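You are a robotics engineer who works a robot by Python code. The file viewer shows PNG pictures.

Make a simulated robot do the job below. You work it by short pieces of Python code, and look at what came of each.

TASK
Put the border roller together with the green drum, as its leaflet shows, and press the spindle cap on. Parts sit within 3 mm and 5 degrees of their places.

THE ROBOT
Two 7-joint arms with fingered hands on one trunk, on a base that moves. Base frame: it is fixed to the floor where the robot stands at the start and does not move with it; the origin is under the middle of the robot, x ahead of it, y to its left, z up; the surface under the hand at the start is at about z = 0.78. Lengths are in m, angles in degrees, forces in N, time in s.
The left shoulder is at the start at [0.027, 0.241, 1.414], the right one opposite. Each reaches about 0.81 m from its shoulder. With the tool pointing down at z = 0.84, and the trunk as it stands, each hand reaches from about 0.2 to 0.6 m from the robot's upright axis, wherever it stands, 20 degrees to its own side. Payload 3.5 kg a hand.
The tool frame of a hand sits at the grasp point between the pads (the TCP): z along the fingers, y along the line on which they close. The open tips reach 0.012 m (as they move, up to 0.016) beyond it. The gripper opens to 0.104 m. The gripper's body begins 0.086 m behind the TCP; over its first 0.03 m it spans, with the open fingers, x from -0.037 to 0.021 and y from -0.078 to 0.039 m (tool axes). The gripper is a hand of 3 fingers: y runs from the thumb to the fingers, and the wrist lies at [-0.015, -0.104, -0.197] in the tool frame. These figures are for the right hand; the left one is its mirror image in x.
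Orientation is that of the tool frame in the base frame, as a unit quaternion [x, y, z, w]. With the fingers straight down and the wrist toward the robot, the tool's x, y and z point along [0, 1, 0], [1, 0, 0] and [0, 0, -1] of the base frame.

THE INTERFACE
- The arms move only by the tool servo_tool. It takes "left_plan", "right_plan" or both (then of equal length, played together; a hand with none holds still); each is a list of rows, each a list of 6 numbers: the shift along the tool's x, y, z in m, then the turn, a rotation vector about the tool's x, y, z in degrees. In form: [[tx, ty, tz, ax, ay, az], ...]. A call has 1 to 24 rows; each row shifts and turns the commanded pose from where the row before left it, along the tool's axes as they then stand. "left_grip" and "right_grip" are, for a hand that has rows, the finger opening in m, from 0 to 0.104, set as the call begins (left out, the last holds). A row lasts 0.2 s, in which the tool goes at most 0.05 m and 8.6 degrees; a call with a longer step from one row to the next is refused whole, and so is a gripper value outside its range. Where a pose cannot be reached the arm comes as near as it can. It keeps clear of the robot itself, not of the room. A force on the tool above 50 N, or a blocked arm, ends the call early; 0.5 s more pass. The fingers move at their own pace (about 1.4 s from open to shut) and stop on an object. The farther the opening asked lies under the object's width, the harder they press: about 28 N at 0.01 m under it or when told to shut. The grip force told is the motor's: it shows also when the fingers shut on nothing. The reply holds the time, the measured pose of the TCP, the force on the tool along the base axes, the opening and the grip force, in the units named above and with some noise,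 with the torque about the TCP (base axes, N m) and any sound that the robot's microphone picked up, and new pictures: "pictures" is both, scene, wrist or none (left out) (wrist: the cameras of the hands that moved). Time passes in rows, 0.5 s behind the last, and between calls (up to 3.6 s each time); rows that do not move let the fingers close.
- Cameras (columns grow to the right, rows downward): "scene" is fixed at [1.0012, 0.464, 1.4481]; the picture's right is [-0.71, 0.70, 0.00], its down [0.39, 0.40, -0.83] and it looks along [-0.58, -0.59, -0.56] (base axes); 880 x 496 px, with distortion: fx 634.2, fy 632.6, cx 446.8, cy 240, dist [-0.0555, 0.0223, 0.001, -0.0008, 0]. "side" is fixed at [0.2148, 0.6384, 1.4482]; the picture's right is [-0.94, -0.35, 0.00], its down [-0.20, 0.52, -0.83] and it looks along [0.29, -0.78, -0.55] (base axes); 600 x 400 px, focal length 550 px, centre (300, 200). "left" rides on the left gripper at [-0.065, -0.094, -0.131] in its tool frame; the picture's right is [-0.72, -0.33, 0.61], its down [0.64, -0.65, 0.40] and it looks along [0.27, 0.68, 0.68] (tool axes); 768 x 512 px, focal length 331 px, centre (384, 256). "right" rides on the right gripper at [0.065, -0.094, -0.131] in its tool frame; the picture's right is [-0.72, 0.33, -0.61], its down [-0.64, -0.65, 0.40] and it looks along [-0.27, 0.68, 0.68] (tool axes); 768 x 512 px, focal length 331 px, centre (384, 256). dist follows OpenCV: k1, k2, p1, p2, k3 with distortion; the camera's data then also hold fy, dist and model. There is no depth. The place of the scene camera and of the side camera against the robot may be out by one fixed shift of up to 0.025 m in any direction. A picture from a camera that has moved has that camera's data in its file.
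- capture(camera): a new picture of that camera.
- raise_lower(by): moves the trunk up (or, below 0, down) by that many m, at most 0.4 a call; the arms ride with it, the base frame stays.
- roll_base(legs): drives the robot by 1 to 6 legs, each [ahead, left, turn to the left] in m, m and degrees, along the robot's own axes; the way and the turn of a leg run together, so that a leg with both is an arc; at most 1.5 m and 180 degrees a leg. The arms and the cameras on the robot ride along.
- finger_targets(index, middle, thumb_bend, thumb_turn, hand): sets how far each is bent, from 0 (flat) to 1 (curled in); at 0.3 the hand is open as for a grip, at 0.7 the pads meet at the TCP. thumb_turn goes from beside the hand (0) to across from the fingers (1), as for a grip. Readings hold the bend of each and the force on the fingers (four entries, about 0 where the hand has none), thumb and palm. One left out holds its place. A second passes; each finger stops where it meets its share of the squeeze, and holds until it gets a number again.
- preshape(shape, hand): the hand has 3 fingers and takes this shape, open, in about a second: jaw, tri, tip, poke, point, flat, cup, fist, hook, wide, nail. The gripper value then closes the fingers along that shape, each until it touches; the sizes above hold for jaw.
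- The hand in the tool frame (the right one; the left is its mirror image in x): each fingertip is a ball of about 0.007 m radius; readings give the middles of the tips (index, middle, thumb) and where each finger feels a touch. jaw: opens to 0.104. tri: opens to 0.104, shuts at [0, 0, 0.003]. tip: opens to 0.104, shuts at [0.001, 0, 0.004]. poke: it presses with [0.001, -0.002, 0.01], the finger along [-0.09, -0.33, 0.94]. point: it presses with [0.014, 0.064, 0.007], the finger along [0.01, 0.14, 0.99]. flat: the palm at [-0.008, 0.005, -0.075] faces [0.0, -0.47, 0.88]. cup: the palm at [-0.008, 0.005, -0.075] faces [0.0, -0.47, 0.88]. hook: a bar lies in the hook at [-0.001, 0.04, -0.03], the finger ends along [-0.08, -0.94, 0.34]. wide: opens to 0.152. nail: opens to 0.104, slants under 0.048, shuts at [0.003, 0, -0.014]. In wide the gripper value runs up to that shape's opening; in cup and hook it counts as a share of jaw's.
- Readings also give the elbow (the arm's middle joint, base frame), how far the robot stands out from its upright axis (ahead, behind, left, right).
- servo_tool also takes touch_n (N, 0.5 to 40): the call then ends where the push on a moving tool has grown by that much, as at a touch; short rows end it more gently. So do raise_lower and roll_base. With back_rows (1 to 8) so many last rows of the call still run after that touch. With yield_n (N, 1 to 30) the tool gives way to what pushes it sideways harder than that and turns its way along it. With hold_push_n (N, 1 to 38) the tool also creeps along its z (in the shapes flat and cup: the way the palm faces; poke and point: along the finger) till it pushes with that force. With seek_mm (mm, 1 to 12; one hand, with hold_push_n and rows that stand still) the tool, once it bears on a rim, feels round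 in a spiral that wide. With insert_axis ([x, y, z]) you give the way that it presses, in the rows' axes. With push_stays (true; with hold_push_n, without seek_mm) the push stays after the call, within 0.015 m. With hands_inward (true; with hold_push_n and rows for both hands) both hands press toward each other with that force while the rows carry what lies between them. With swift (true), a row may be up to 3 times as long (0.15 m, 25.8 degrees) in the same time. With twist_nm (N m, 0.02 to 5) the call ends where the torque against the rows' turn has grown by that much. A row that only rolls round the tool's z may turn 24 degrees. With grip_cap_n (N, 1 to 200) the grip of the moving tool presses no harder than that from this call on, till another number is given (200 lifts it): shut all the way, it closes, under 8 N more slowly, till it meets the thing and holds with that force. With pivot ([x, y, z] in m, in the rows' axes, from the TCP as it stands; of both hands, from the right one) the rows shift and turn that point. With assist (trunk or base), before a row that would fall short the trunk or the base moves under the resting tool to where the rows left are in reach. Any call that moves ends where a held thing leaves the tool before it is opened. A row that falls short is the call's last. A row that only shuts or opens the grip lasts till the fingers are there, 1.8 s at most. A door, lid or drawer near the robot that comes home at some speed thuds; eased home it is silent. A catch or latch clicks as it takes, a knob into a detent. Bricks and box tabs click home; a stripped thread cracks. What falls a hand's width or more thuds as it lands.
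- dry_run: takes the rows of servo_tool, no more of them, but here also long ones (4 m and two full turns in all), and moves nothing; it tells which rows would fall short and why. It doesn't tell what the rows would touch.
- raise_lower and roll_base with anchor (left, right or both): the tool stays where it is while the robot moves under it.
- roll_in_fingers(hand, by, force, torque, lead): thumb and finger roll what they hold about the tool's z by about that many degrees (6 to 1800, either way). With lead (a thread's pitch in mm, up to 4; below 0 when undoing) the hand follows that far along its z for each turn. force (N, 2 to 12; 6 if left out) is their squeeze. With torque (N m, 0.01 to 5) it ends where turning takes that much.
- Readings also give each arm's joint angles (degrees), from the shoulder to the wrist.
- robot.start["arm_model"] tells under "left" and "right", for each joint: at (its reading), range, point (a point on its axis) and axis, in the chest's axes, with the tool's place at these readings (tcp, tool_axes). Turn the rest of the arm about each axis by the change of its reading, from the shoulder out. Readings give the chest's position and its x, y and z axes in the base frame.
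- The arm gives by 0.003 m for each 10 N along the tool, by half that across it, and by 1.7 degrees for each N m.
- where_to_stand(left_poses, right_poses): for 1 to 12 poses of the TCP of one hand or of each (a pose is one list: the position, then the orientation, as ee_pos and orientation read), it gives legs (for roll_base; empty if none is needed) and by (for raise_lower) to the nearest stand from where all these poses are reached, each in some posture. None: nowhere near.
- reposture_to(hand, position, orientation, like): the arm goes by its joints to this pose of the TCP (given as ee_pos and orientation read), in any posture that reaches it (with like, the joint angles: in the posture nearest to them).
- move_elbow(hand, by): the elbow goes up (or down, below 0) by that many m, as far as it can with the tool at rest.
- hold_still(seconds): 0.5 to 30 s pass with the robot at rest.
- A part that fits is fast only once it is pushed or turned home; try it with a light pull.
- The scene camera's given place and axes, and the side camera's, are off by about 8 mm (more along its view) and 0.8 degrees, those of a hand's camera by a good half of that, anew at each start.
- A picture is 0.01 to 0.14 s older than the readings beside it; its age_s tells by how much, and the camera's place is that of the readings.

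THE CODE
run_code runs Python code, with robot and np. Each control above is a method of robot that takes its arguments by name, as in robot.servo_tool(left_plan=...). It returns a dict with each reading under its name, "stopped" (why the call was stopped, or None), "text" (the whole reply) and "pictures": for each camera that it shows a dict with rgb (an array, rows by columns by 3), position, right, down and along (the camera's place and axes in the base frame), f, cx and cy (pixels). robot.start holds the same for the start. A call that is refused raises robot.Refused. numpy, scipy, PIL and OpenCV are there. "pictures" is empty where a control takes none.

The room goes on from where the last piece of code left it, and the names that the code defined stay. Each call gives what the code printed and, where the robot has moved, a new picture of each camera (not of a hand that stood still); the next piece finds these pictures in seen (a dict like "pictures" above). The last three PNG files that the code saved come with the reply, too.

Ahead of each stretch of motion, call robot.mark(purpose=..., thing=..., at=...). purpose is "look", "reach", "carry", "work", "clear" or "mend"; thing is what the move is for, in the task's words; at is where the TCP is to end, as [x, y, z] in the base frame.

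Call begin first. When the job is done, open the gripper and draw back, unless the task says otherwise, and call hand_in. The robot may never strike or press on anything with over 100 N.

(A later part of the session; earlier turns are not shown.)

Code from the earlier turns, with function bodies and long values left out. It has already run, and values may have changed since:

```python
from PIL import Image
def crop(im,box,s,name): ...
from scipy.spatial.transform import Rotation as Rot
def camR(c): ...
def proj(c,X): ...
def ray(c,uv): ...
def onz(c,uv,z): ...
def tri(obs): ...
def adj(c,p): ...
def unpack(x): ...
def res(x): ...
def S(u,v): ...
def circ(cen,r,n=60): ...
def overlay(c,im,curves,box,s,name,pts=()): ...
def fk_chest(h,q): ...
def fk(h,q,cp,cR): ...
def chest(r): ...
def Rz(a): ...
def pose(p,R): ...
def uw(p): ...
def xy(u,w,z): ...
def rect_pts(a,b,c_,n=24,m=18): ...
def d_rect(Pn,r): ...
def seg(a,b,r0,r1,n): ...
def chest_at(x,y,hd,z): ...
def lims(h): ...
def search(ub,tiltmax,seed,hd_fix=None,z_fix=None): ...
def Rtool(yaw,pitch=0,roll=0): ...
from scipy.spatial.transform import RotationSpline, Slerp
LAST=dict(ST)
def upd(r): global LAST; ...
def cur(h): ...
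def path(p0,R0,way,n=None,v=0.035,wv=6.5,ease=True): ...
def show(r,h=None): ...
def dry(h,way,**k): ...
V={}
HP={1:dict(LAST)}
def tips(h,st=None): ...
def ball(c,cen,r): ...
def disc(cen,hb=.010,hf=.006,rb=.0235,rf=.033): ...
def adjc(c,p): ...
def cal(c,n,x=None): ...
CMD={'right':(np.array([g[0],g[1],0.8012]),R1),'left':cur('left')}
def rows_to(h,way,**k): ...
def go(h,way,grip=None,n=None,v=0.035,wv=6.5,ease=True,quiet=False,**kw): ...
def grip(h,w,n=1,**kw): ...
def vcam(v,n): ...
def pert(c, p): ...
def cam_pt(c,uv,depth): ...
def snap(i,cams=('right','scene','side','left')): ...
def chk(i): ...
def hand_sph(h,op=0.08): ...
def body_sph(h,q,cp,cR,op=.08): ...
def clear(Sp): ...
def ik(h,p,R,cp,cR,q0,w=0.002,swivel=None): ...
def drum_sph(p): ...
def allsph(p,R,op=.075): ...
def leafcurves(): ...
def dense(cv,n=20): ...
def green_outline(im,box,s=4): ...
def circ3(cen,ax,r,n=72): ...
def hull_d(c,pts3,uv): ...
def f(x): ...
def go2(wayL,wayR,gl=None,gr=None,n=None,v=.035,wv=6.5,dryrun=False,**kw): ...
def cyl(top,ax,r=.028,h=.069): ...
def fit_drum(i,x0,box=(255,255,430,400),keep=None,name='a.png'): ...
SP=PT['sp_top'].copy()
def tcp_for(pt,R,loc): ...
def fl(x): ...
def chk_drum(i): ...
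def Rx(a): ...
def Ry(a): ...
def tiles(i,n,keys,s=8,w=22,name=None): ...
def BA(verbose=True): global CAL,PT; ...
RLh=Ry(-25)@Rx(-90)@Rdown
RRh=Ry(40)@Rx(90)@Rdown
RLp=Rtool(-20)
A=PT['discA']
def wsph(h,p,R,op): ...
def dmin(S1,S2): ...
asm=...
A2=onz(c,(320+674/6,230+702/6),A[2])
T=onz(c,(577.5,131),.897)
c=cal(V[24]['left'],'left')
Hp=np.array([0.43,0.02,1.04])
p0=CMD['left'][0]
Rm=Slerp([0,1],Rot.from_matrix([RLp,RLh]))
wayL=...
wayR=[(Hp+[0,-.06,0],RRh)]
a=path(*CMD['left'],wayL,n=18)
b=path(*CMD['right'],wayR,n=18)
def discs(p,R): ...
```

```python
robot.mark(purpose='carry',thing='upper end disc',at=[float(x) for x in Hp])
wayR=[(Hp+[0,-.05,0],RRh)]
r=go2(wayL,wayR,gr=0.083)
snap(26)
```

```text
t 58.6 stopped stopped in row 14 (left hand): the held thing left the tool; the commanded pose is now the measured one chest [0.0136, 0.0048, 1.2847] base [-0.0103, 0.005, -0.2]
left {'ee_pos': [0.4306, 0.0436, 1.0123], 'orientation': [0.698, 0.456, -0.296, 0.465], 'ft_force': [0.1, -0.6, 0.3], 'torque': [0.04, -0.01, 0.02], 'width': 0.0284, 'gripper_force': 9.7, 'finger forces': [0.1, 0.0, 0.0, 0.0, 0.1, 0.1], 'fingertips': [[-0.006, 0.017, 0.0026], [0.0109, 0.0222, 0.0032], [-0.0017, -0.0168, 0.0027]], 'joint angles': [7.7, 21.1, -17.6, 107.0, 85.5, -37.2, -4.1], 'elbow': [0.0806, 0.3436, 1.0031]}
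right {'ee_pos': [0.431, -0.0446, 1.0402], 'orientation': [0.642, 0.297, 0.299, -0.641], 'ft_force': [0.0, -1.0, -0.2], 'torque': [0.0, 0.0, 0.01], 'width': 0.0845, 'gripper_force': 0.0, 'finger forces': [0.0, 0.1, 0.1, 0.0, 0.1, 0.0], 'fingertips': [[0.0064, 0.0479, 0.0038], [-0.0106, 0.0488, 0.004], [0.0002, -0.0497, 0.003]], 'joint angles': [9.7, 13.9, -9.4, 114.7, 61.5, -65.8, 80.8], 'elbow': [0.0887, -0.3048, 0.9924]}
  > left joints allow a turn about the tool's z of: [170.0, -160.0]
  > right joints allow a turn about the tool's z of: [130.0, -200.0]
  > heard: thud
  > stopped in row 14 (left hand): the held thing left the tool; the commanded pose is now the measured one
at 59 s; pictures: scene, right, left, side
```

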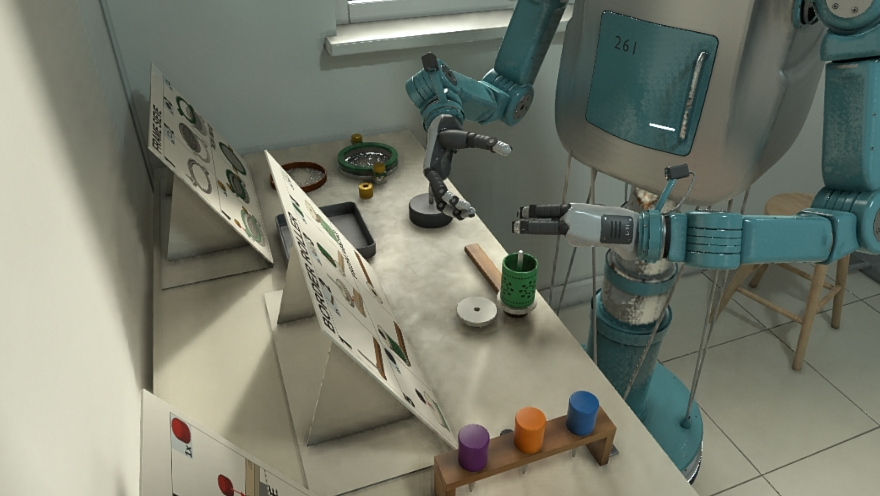

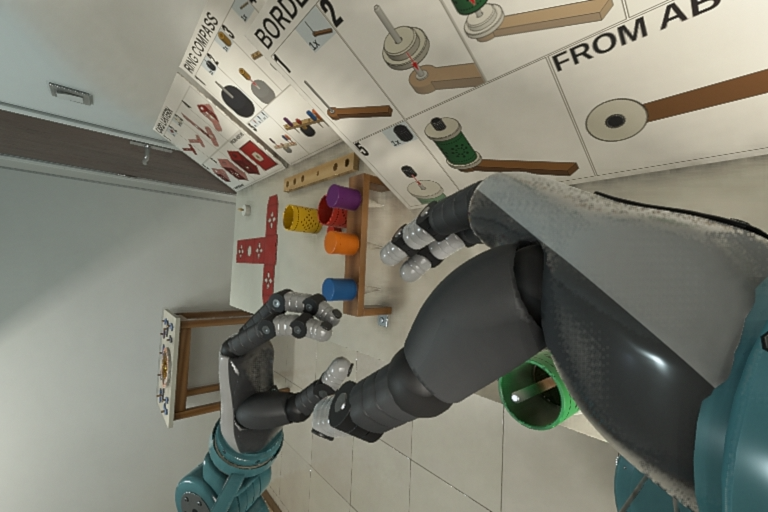

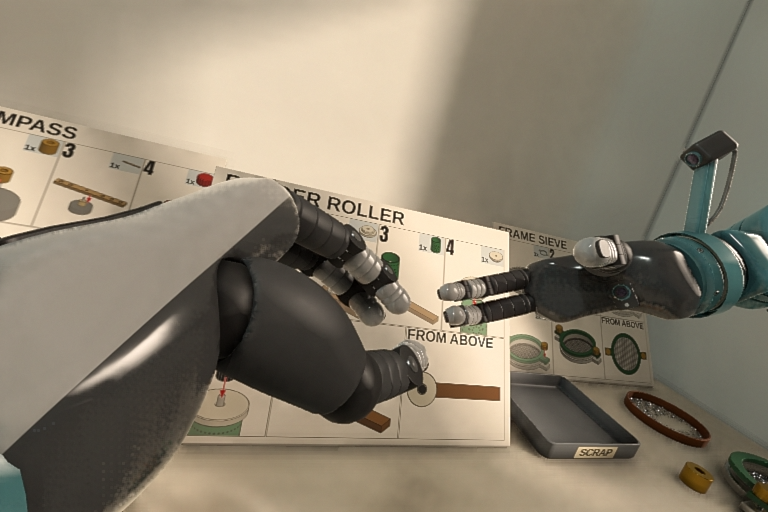

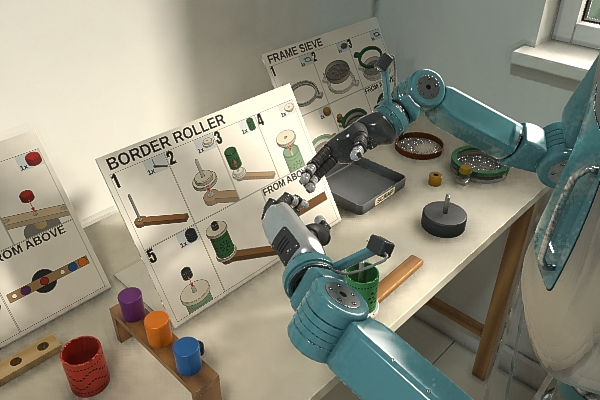

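```python
c=cal(V[26]['scene'],'scene'); D2=onz(c,(476.8,309.3),.7995); print(D2,D2-SP,uw(D2))
cv=[circ(D2,.0335),circ(D2-[0,0,.0065],.0335),circ(D2,.0045),circ([SP[0],SP[1],.8745],.028),circ([SP[0],SP[1],.797],.0335),circ([SP[0],SP[1],.897],.003)]
I1=overlay(c,c['rgb'],cv,(445,230,555,340),8,None)
c0=cal(V[12]['scene'],'scene'); I2=overlay(c0,c0['rgb'],cv[3:],(445,230,555,340),8,None)
Image.fromarray(np.hstack([I1,I2])).save('a.png')
c=cal(V[26]['right'],'right'); overlay(c,c['rgb'],cv[3:],(470,330,620,450),8,'b.png');
```

```text
[ 0.4279 -0.0498  0.7995] [ 0.0619 -0.0306 -0.0975] [0.4125 0.1241 0.7995]
at 59 s; pictures: a.png, b.png
```

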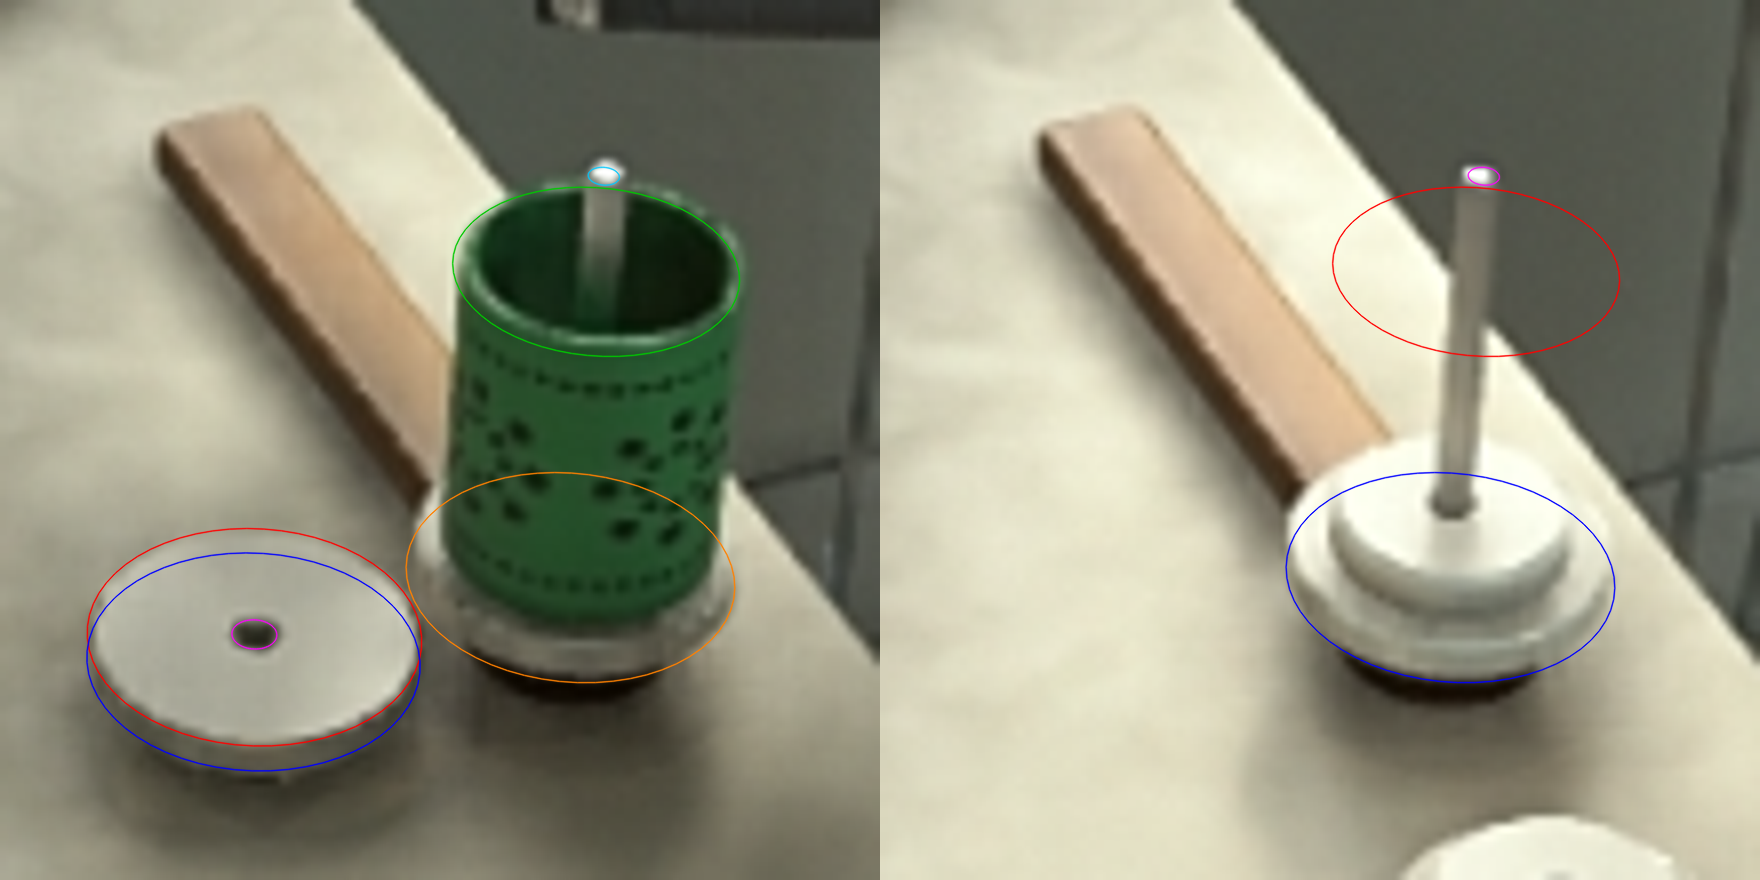

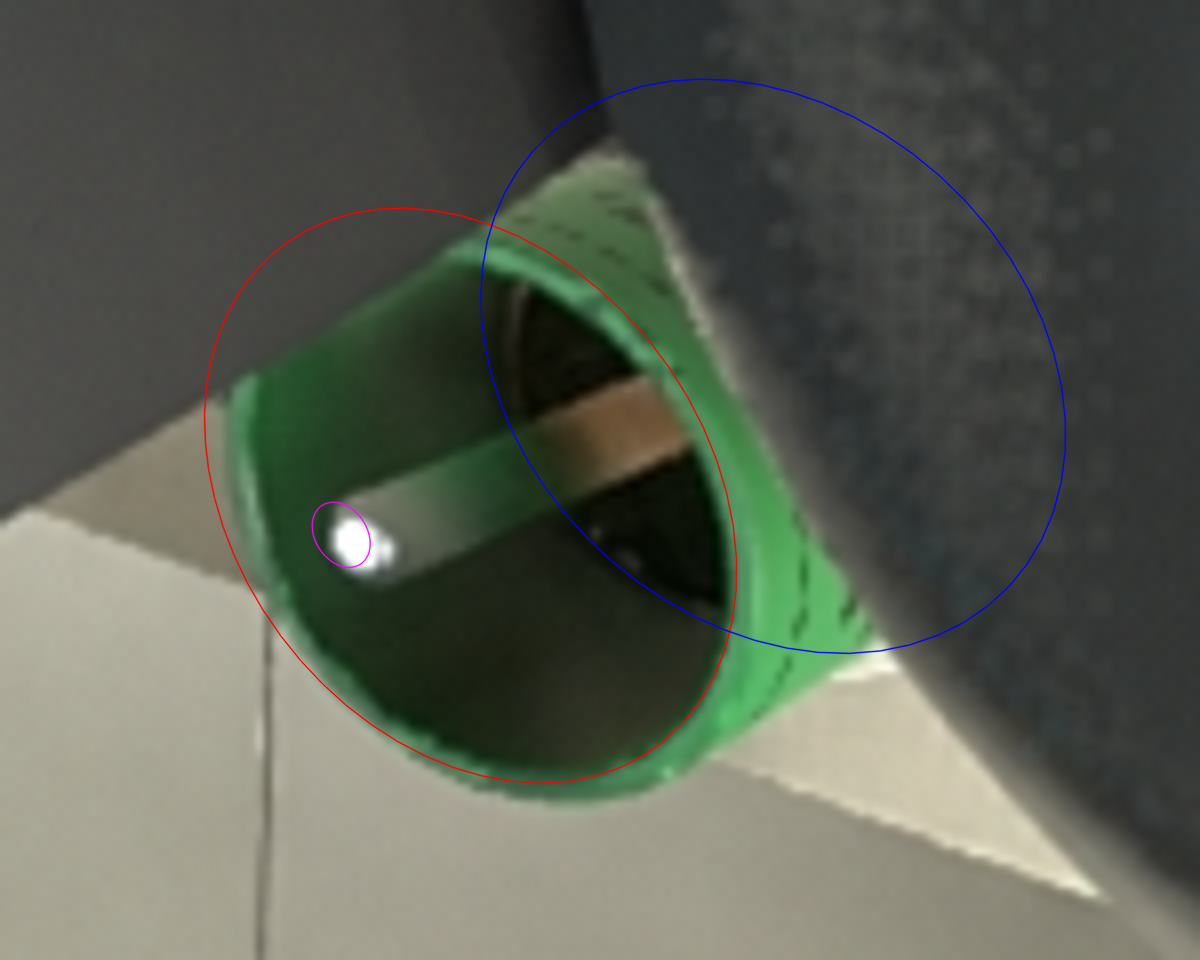

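```python
CMD['right']=cur('right'); CMD['left']=cur('left')
RD2=Rtool(60); RC=Rtool(-15,0,10)
Rm=Slerp([0,1],Rot.from_matrix([CMD['right'][1],RD2]))
wayR=[([0.436,-0.055,0.99],Rm([.5]).as_matrix()[0]),([D2[0]+.006,D2[1]-.003,0.90],Rm([.95]).as_matrix()[0]),([D2[0],D2[1],0.832],RD2)]
Rl=Slerp([0,1],Rot.from_matrix([CMD['left'][1],RC]))
wayL=[([0.46,0.11,1.005],Rl([.4]).as_matrix()[0]),([0.52,0.15,0.97],RC)]
d=go2(wayL,wayR,dryrun=True)
a=path(*CMD['left'],wayL,n=16);b=path(*CMD['right'],wayR,n=16)
print([(round(float(dmin(wsph('left',p,R,.045),wsph('right',q,Q_,.08))),3),round(float(dmin(wsph('right',q,Q_,.08),asm)),3),round(float(clear(wsph('left',p,R,.045)).min()),3)) for p,R,q,Q_ in zip(a[1],a[2],b[1],b[2])])
print(dmin(wsph('right',D2,RD2,.08),asm),clear(wsph('right',D2,RD2,.08)).min())
```

```text
22 every row is in reach
left fingertips at the last pose, as now bent (base frame): [[0.534, 0.14, 0.966], [0.543, 0.155, 0.968], [0.506, 0.152, 0.969]]
right fingertips at the last pose, as now bent (base frame): [[0.446, -0.006, 0.827], [0.461, -0.014, 0.827], [0.403, -0.094, 0.828]]
[(0.062, 0.131, 0.216), (0.069, 0.132, 0.217), (0.081, 0.134, 0.217), (0.092, 0.135, 0.217), (0.101, 0.134, 0.217), (0.108, 0.128, 0.215), (0.114, 0.118, 0.213), (0.119, 0.109, 0.21), (0.123, 0.101, 0.206), (0.127, 0.093, 0.202), (0.132, 0.086, 0.197), (0.135, 0.081, 0.192), (0.137, 0.073, 0.185), (0.138, 0.064, 0.177), (0.142, 0.056, 0.169), (0.142, 0.048, 0.162), (0.153, 0.042, 0.158)]
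0.029779599974291387 0.0987140744170269
at 59 s; pictures: scene, side
```

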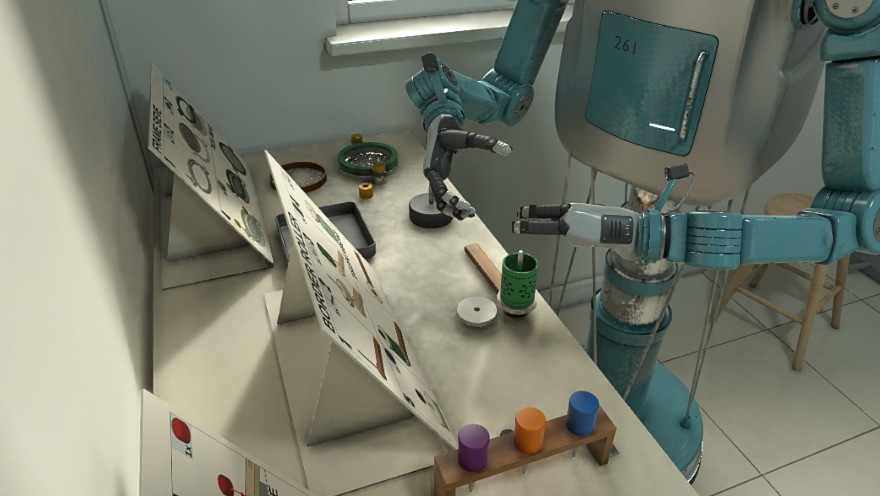

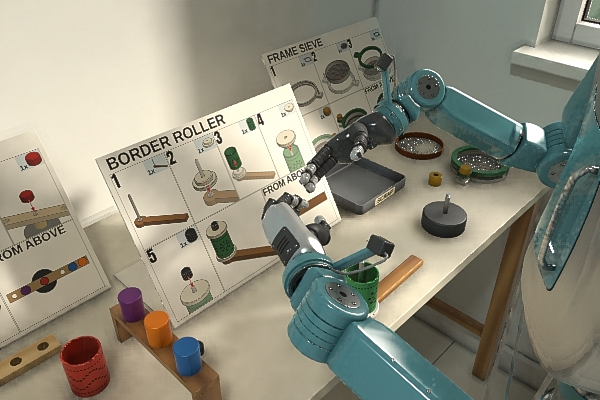

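```python
robot.mark(purpose='mend',thing='upper end disc',at=[float(D2[0]),float(D2[1]),0.7996])
r=go2(wayL,wayR,gl=0.04,gr=0.08,v=.038,wv=7.5)
snap(27)
c=cal(V[27]['right'],'right')
overlay(c,c['rgb'],[circ(D2,.0327),circ(D2-[0,0,.0057],.0335),circ(D2,.0055)]+[ball(c,t,rr) for t,rr in zip(tips('right'),(.007,.007,.008))],(250,220,460,440),5.5,'a.png');
```

```text
t 63.0 stopped None chest [0.0137, 0.0047, 1.2844] base [-0.0103, 0.005, -0.2]
left {'ee_pos': [0.5195, 0.1503, 0.9683], 'orientation': [0.79, 0.607, 0.068, -0.055], 'ft_force': [0.1, -0.6, 0.7], 'torque': [0.03, 0.0, -0.01], 'width': 0.0375, 'gripper_force': 0.1, 'finger forces': [0.0, 0.1, 0.0, 0.1, 0.1, 0.0], 'fingertips': [[-0.0062, 0.027, 0.0041], [0.0116, 0.0269, 0.0036], [0.0007, -0.0279, 0.0029]], 'joint angles': [42.2, 22.8, -41.9, 103.0, 17.5, -86.9, 25.9], 'elbow': [0.2311, 0.3438, 1.072]}
right {'ee_pos': [0.4266, -0.0513, 0.8329], 'orientation': [0.258, 0.966, 0.001, 0.001], 'ft_force': [1.1, -0.4, -1.3], 'torque': [0.01, -0.01, -0.02], 'width': 0.08, 'gripper_force': 0.1, 'finger forces': [0.0, 0.1, 0.1, 0.1, 0.0, 0.1], 'fingertips': [[0.0057, 0.0467, 0.0037], [-0.0111, 0.0471, 0.0039], [0.0009, -0.048, 0.003]], 'joint angles': [31.0, 22.7, -48.8, 91.8, 45.4, -58.1, -18.3], 'elbow': [0.1765, -0.3306, 1.0354]}
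  > left joints allow a turn about the tool's z of: [120.0, -100.0]
  > right joints allow a turn about the tool's z of: [80.0, -100.0]
at 63 s; pictures: scene, right, left, side, a.png
```

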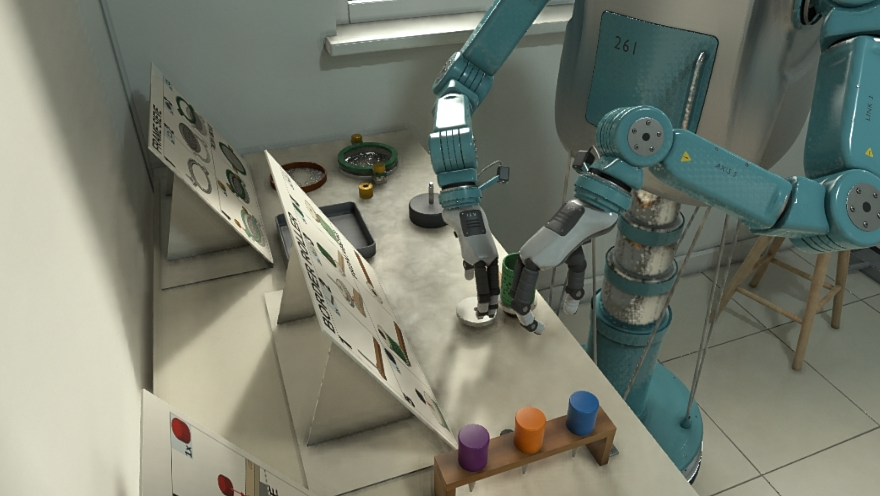

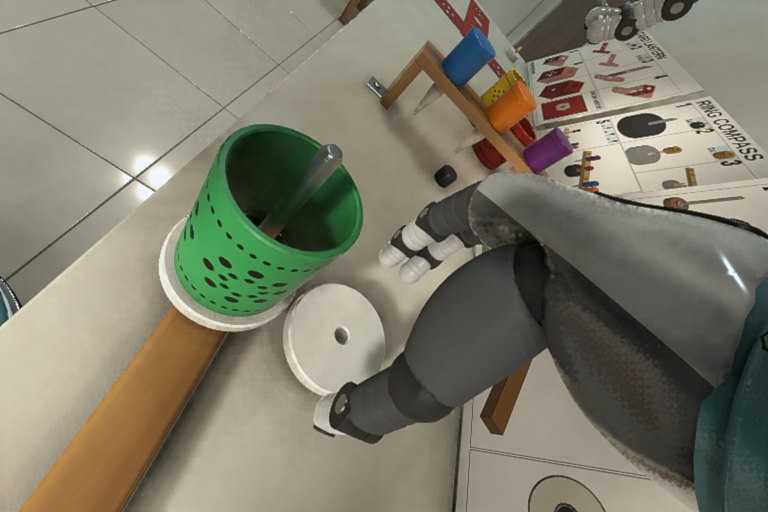

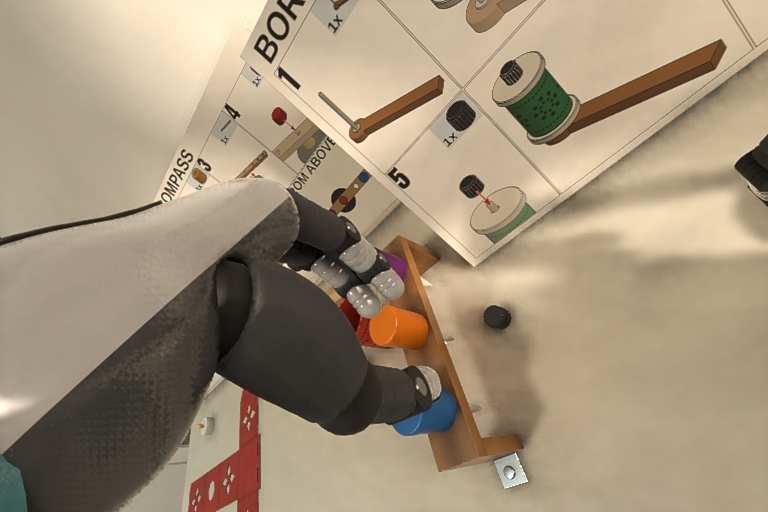

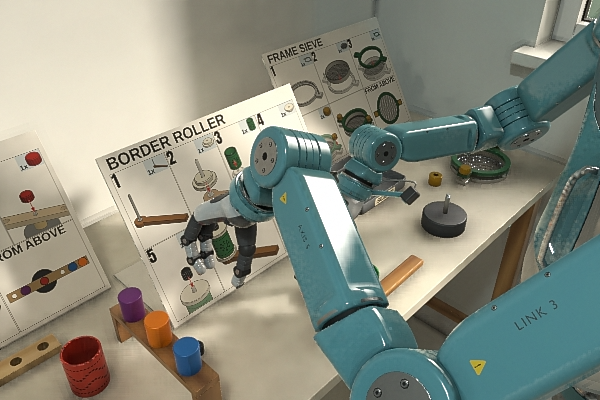

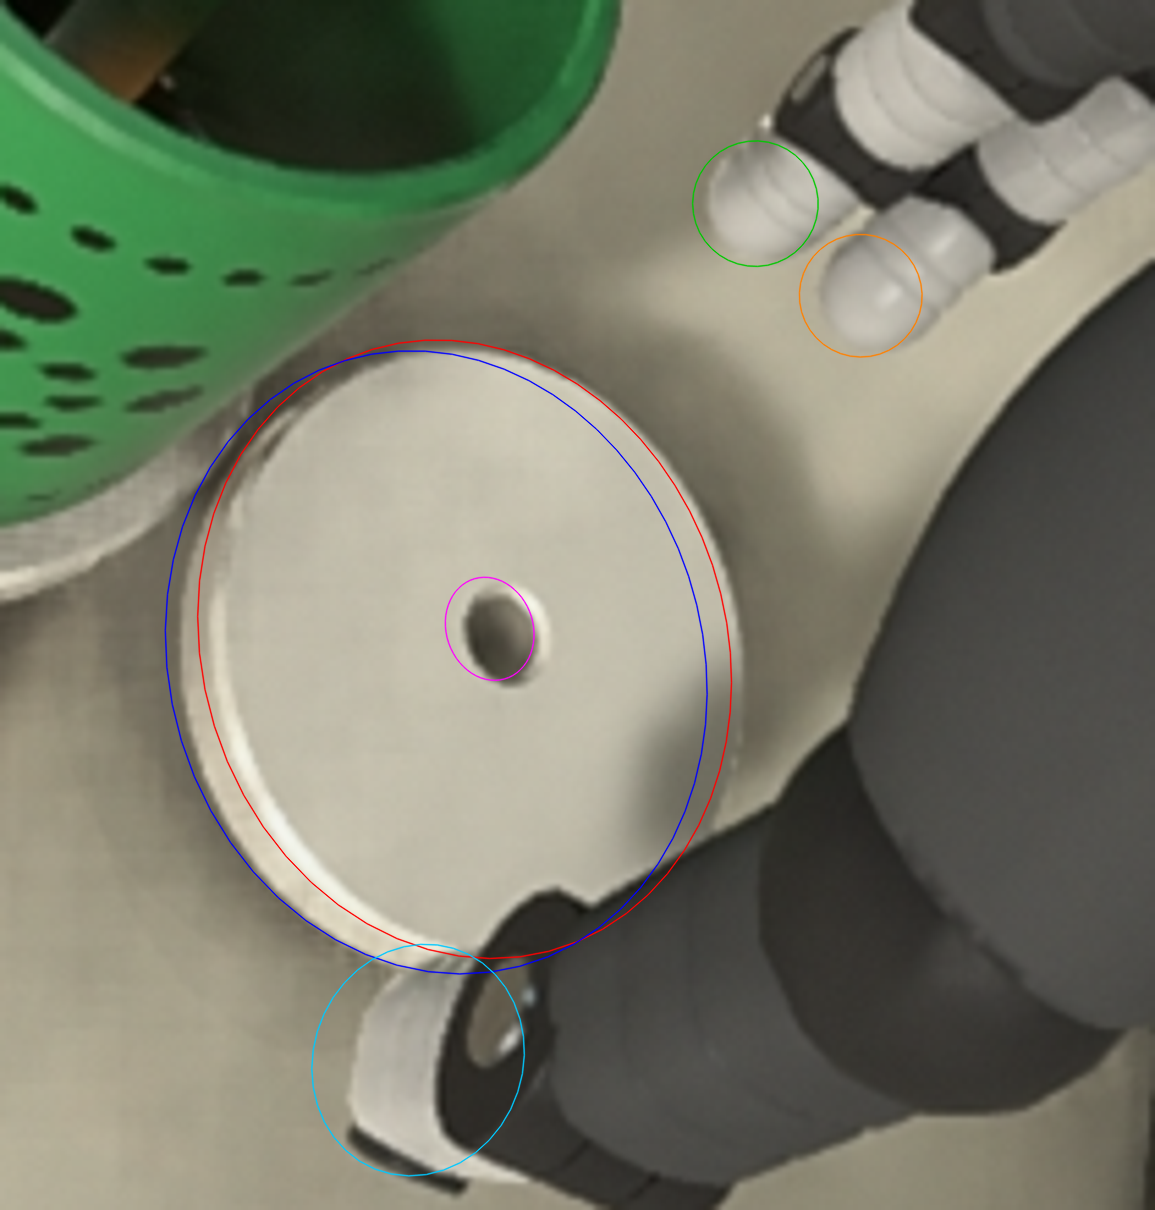

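```python
def toolcam(h):
    ps=[];Rs=[]
    for i in V:
        if h in V[i] and i in HP:
            c=cal(V[i][h],h); p=np.array(HP[i][h+'_ee_pos']);R=Rot.from_quat(HP[i][h+'_orientation']).as_matrix()
            ps.append(R.T@(c['position']-p)); Rs.append(R.T@camR(c))
    ps=np.array(ps); M=Rot.from_matrix(Rs).mean().as_matrix(); d=dict(f=330.6,cx=384.,cy=256.,position=np.median(ps,0)); d['right'],d['down'],d['along']=M.T
    print(h,len(ps),d['position'],ps.std(0)); return d
TC={h:toolcam(h) for h in('left','right')}
def wcam(h,p,R):
    d=dict(TC[h]); d['position']=p+R@d['position']; d['right'],d['down'],d['along']=(R@camR(TC[h])).T; return d
p,R=cur('right'); loc=onz(TC['right'],(341.8,335.1),p[2]-.7995); print(loc)
dl=loc-[-.0012,0,0]; mv=R@np.array([dl[0],dl[1],0])+[0,0,.7996-p[2]]; print(mv)
r=go('right',[(CMD['right'][0]+mv,RD2)],n=4)
snap(28,('right',)); p,R=cur('right'); z=p[2]-.7995; q=np.array([-.0012,0,z])
overlay(TC['right'],V[28]['right']['rgb'],[circ(q,.0327),circ(q+[0,0,.0057],.0335),circ(q,.0055)]+[ball(TC['right'],np.array(t),rr) for t,rr in zip(LAST['right_fingertips'],(.007,.007,.008))],(270,220,480,440),5.5,'a.png');
```

```text
left 20 [-0.063  -0.0866 -0.1291] [0.0005 0.0013 0.0016]
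right 25 [ 0.0649 -0.093  -0.1314] [0.001  0.0009 0.0007]
[-0.0005  0.0006  0.0334]
[-0.0003  0.0009 -0.0333]
t 64.2 stopped None chest [0.0136, 0.0047, 1.2843] base [-0.0103, 0.005, -0.2]
right {'ee_pos': [0.4265, -0.0495, 0.7973], 'orientation': [0.258, 0.966, 0.001, 0.0], 'ft_force': [-1.3, -0.5, -0.6], 'torque': [0.02, -0.02, -0.01], 'width': 0.08, 'gripper_force': 0.0, 'finger forces': [0.0, 0.0, 0.1, 0.0, 0.0, 0.0], 'fingertips': [[0.0057, 0.0467, 0.0037], [-0.0111, 0.0471, 0.0039], [0.0009, -0.048, 0.003]], 'joint angles': [29.6, 21.0, -49.9, 85.7, 45.5, -52.9, -21.9], 'elbow': [0.1721, -0.3229, 1.0285]}
  > right joints allow a turn about the tool's z of: [70.0, -80.0]
at 64 s; pictures: scene, right, side, a.png
```

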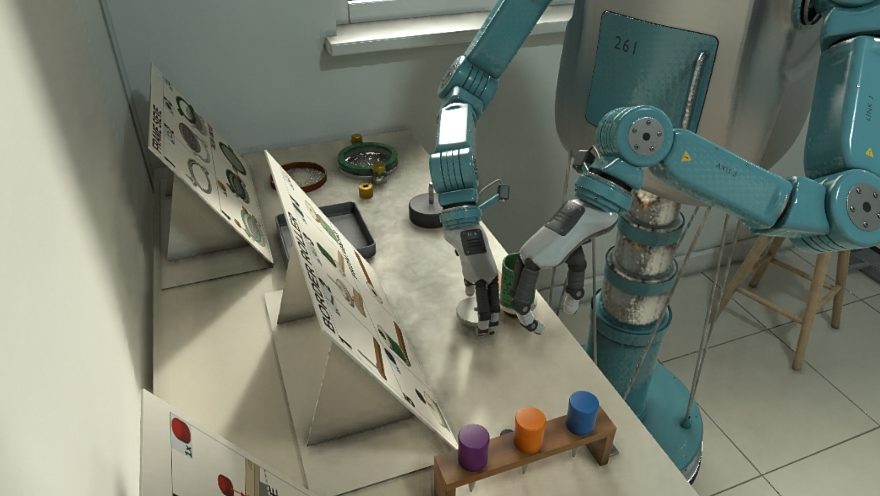

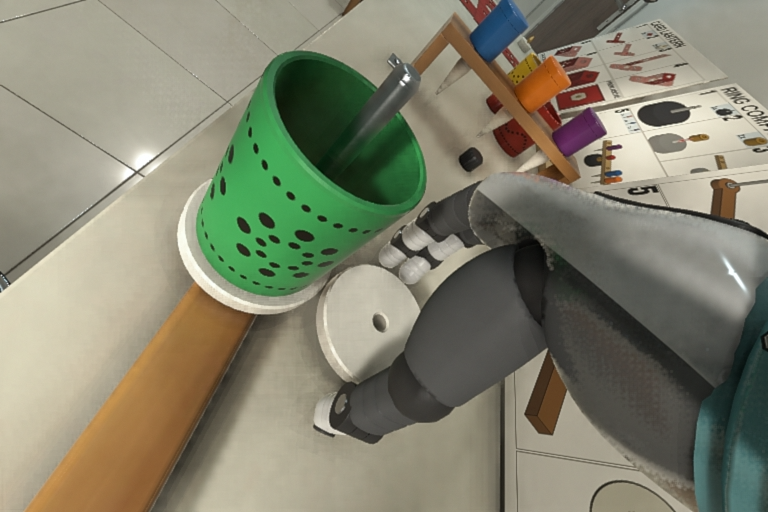

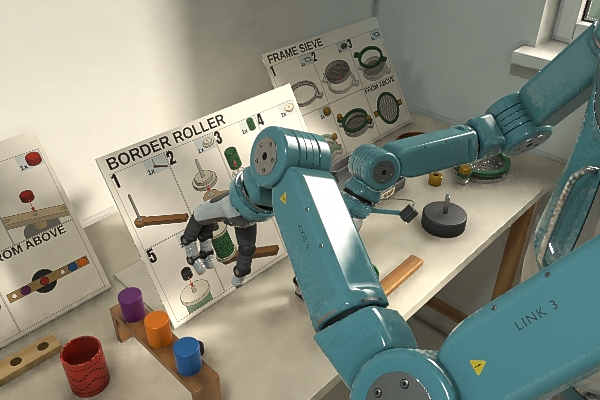

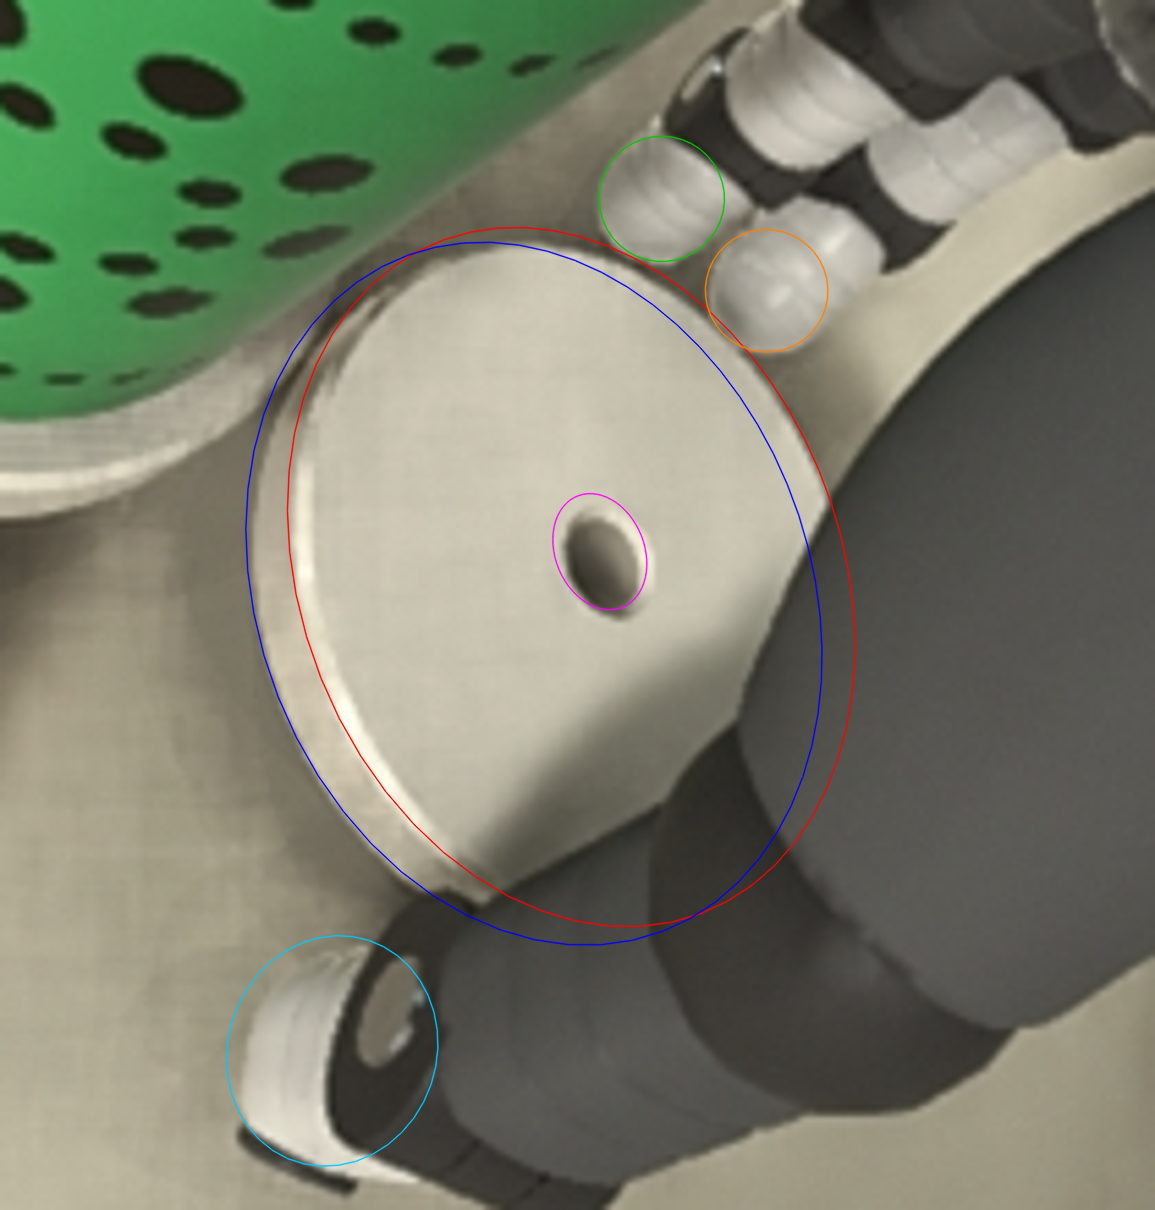

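```python
for i in (3,5,6,27,28):
    st=HP[i]; p,R,_,_=fk('right',st['right_joint angles'],*chest(st)); c=cal(V[i]['right'],'right')
    Rw=camR(c)@camR(TC['right']).T
    print(i,'ee',st['right_ee_pos'],'fk',p.round(4),'cam',(c['position']-Rw@TC['right']['position']).round(4))
ims=[]
for i,q in((27,(332,151)),(28,(412,72))):
    c=V[i]['right']; ims.append(overlay(c,c['rgb'],[],(q[0]-25,q[1]-25,q[0]+25,q[1]+25),12,None))
Image.fromarray(np.hstack(ims)).save('a.png')
```

```text
3 ee [0.3994, -0.1716, 0.7927] fk [ 0.3977 -0.1704  0.7921] cam [ 0.3981 -0.1713  0.7923]
5 ee [0.3524, -0.218, 0.8012] fk [ 0.3528 -0.2175  0.8011] cam [ 0.3528 -0.2185  0.801 ]
6 ee [0.3522, -0.2179, 0.8011] fk [ 0.3532 -0.2182  0.8012] cam [ 0.3526 -0.2184  0.8009]
27 ee [0.4266, -0.0513, 0.8329] fk [ 0.4268 -0.0508  0.8325] cam [ 0.4281 -0.0508  0.834 ]
28 ee [0.4265, -0.0495, 0.7973] fk [ 0.4247 -0.0485  0.7983] cam [ 0.4257 -0.0493  0.7972]
at 64 s; pictures: a.png
```

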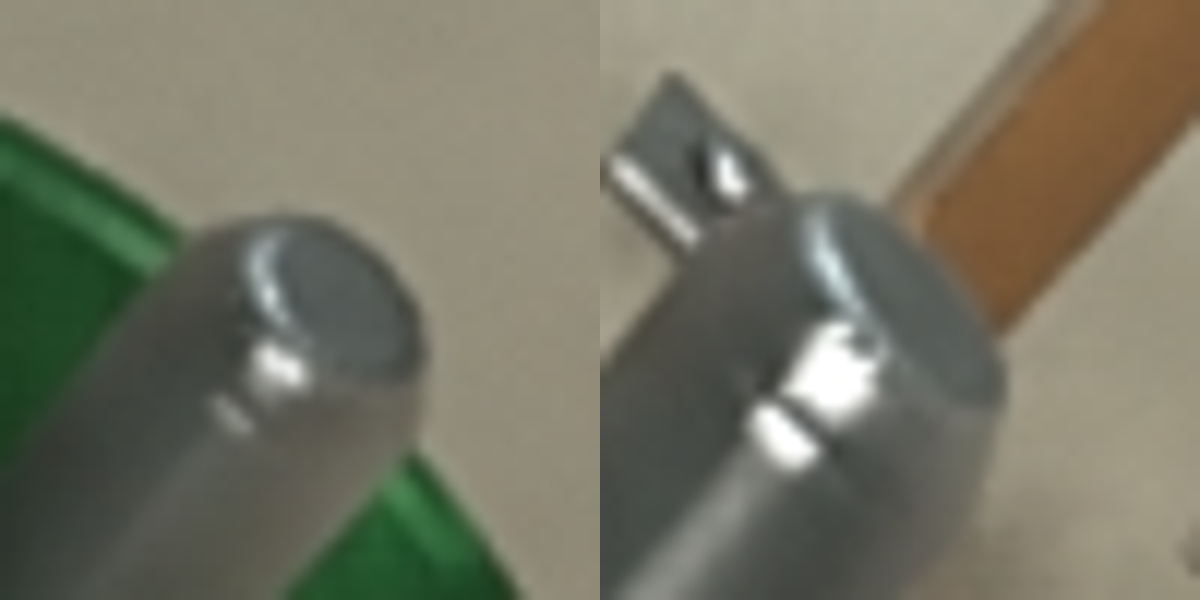

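```python
r=go('right',[(CMD['right'][0]+[0,0,.0011],RD2)],n=1,ease=False)
r=grip('right',0.05,grip_cap_n=10)
snap(29,('right',))
```

```text
t 64.9 stopped None chest [0.0136, 0.0047, 1.2843] base [-0.0103, 0.005, -0.2]
right {'ee_pos': [0.4264, -0.0492, 0.8], 'orientation': [0.258, 0.966, 0.001, 0.001], 'ft_force': [0.7, -0.1, -0.3], 'torque': [0.01, 0.02, 0.01], 'width': 0.08, 'gripper_force': 0.1, 'finger forces': [0.0, 0.0, 0.1, 0.1, 0.0, 0.1], 'fingertips': [[0.0057, 0.0467, 0.0037], [-0.0111, 0.0471, 0.0039], [0.0009, -0.048, 0.003]], 'joint angles': [29.7, 21.1, -49.8, 85.9, 45.4, -53.0, -21.7], 'elbow': [0.1728, -0.3224, 1.0305]}
  > right joints allow a turn about the tool's z of: [70.0, -80.0]
t 66.0 stopped None chest [0.0137, 0.0047, 1.2843] base [-0.0103, 0.005, -0.2]
right {'ee_pos': [0.4264, -0.0493, 0.7998], 'orientation': [0.258, 0.966, 0.001, 0.001], 'ft_force': [-0.1, 1.1, -1.1], 'torque': [-0.01, 0.0, -0.02], 'width': 0.059, 'gripper_force': 10.5, 'finger forces': [5.7, 3.6, 0.0, 0.0, 9.3, 0.1], 'fingertips': [[0.0058, 0.037, 0.0049], [-0.0106, 0.0372, 0.0042], [0.0006, -0.0385, 0.0028]], 'joint angles': [29.7, 21.1, -49.8, 85.9, 45.4, -53.0, -21.7], 'elbow': [0.1728, -0.3224, 1.0305]}
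  > right_touch: [[0.0056, 0.0318, 0.0043], [-0.0099, 0.0332, 0.0052], [-0.0004, -0.0321, 0.0032]]
  > right joints allow a turn about the tool's z of: [70.0, -80.0]
at 66 s; pictures: scene, right, side
```

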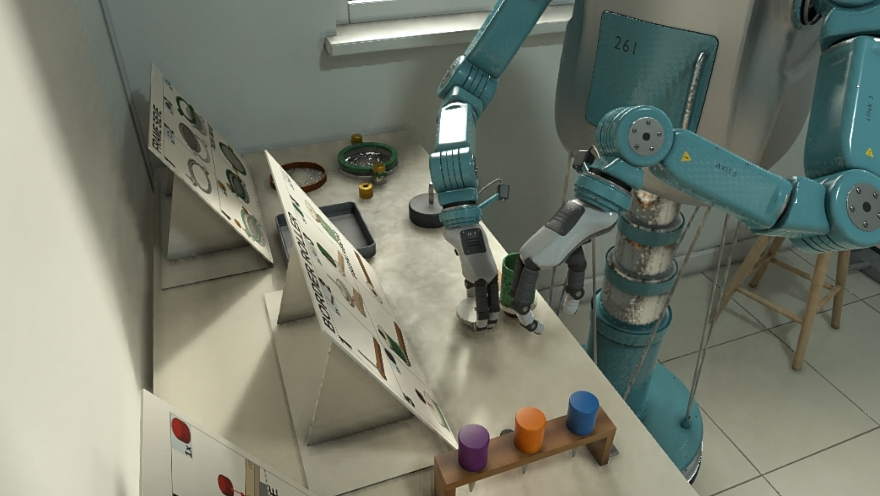

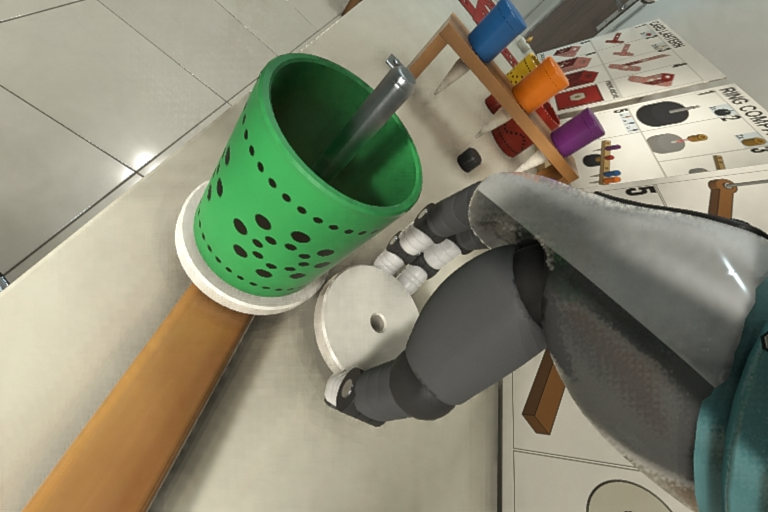

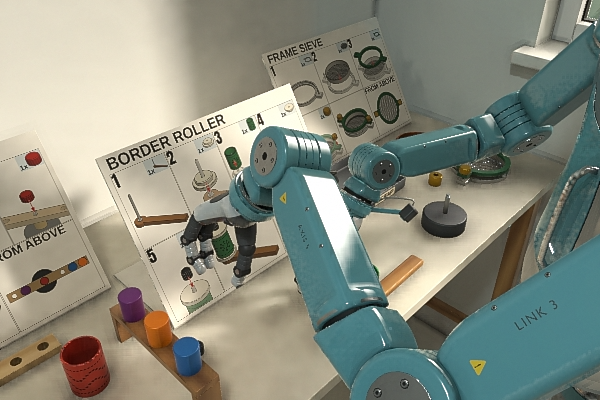

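```python
ims=[]
for i,box in((22,(380,170,500,400)),(27,(400,225,540,493))):
    c=V[i]['left']; ims.append(overlay(c,c['rgb'],[],box,4.4 if i==22 else 3.777,None)[:1010])
Image.fromarray(np.hstack(ims)).save('a.png')
c=cal(V[28]['right'],'right'); overlay(c,c['rgb'],[],(370,0,620,200),5,'b.png');
```

```text
at 66 s; pictures: a.png, b.png
```

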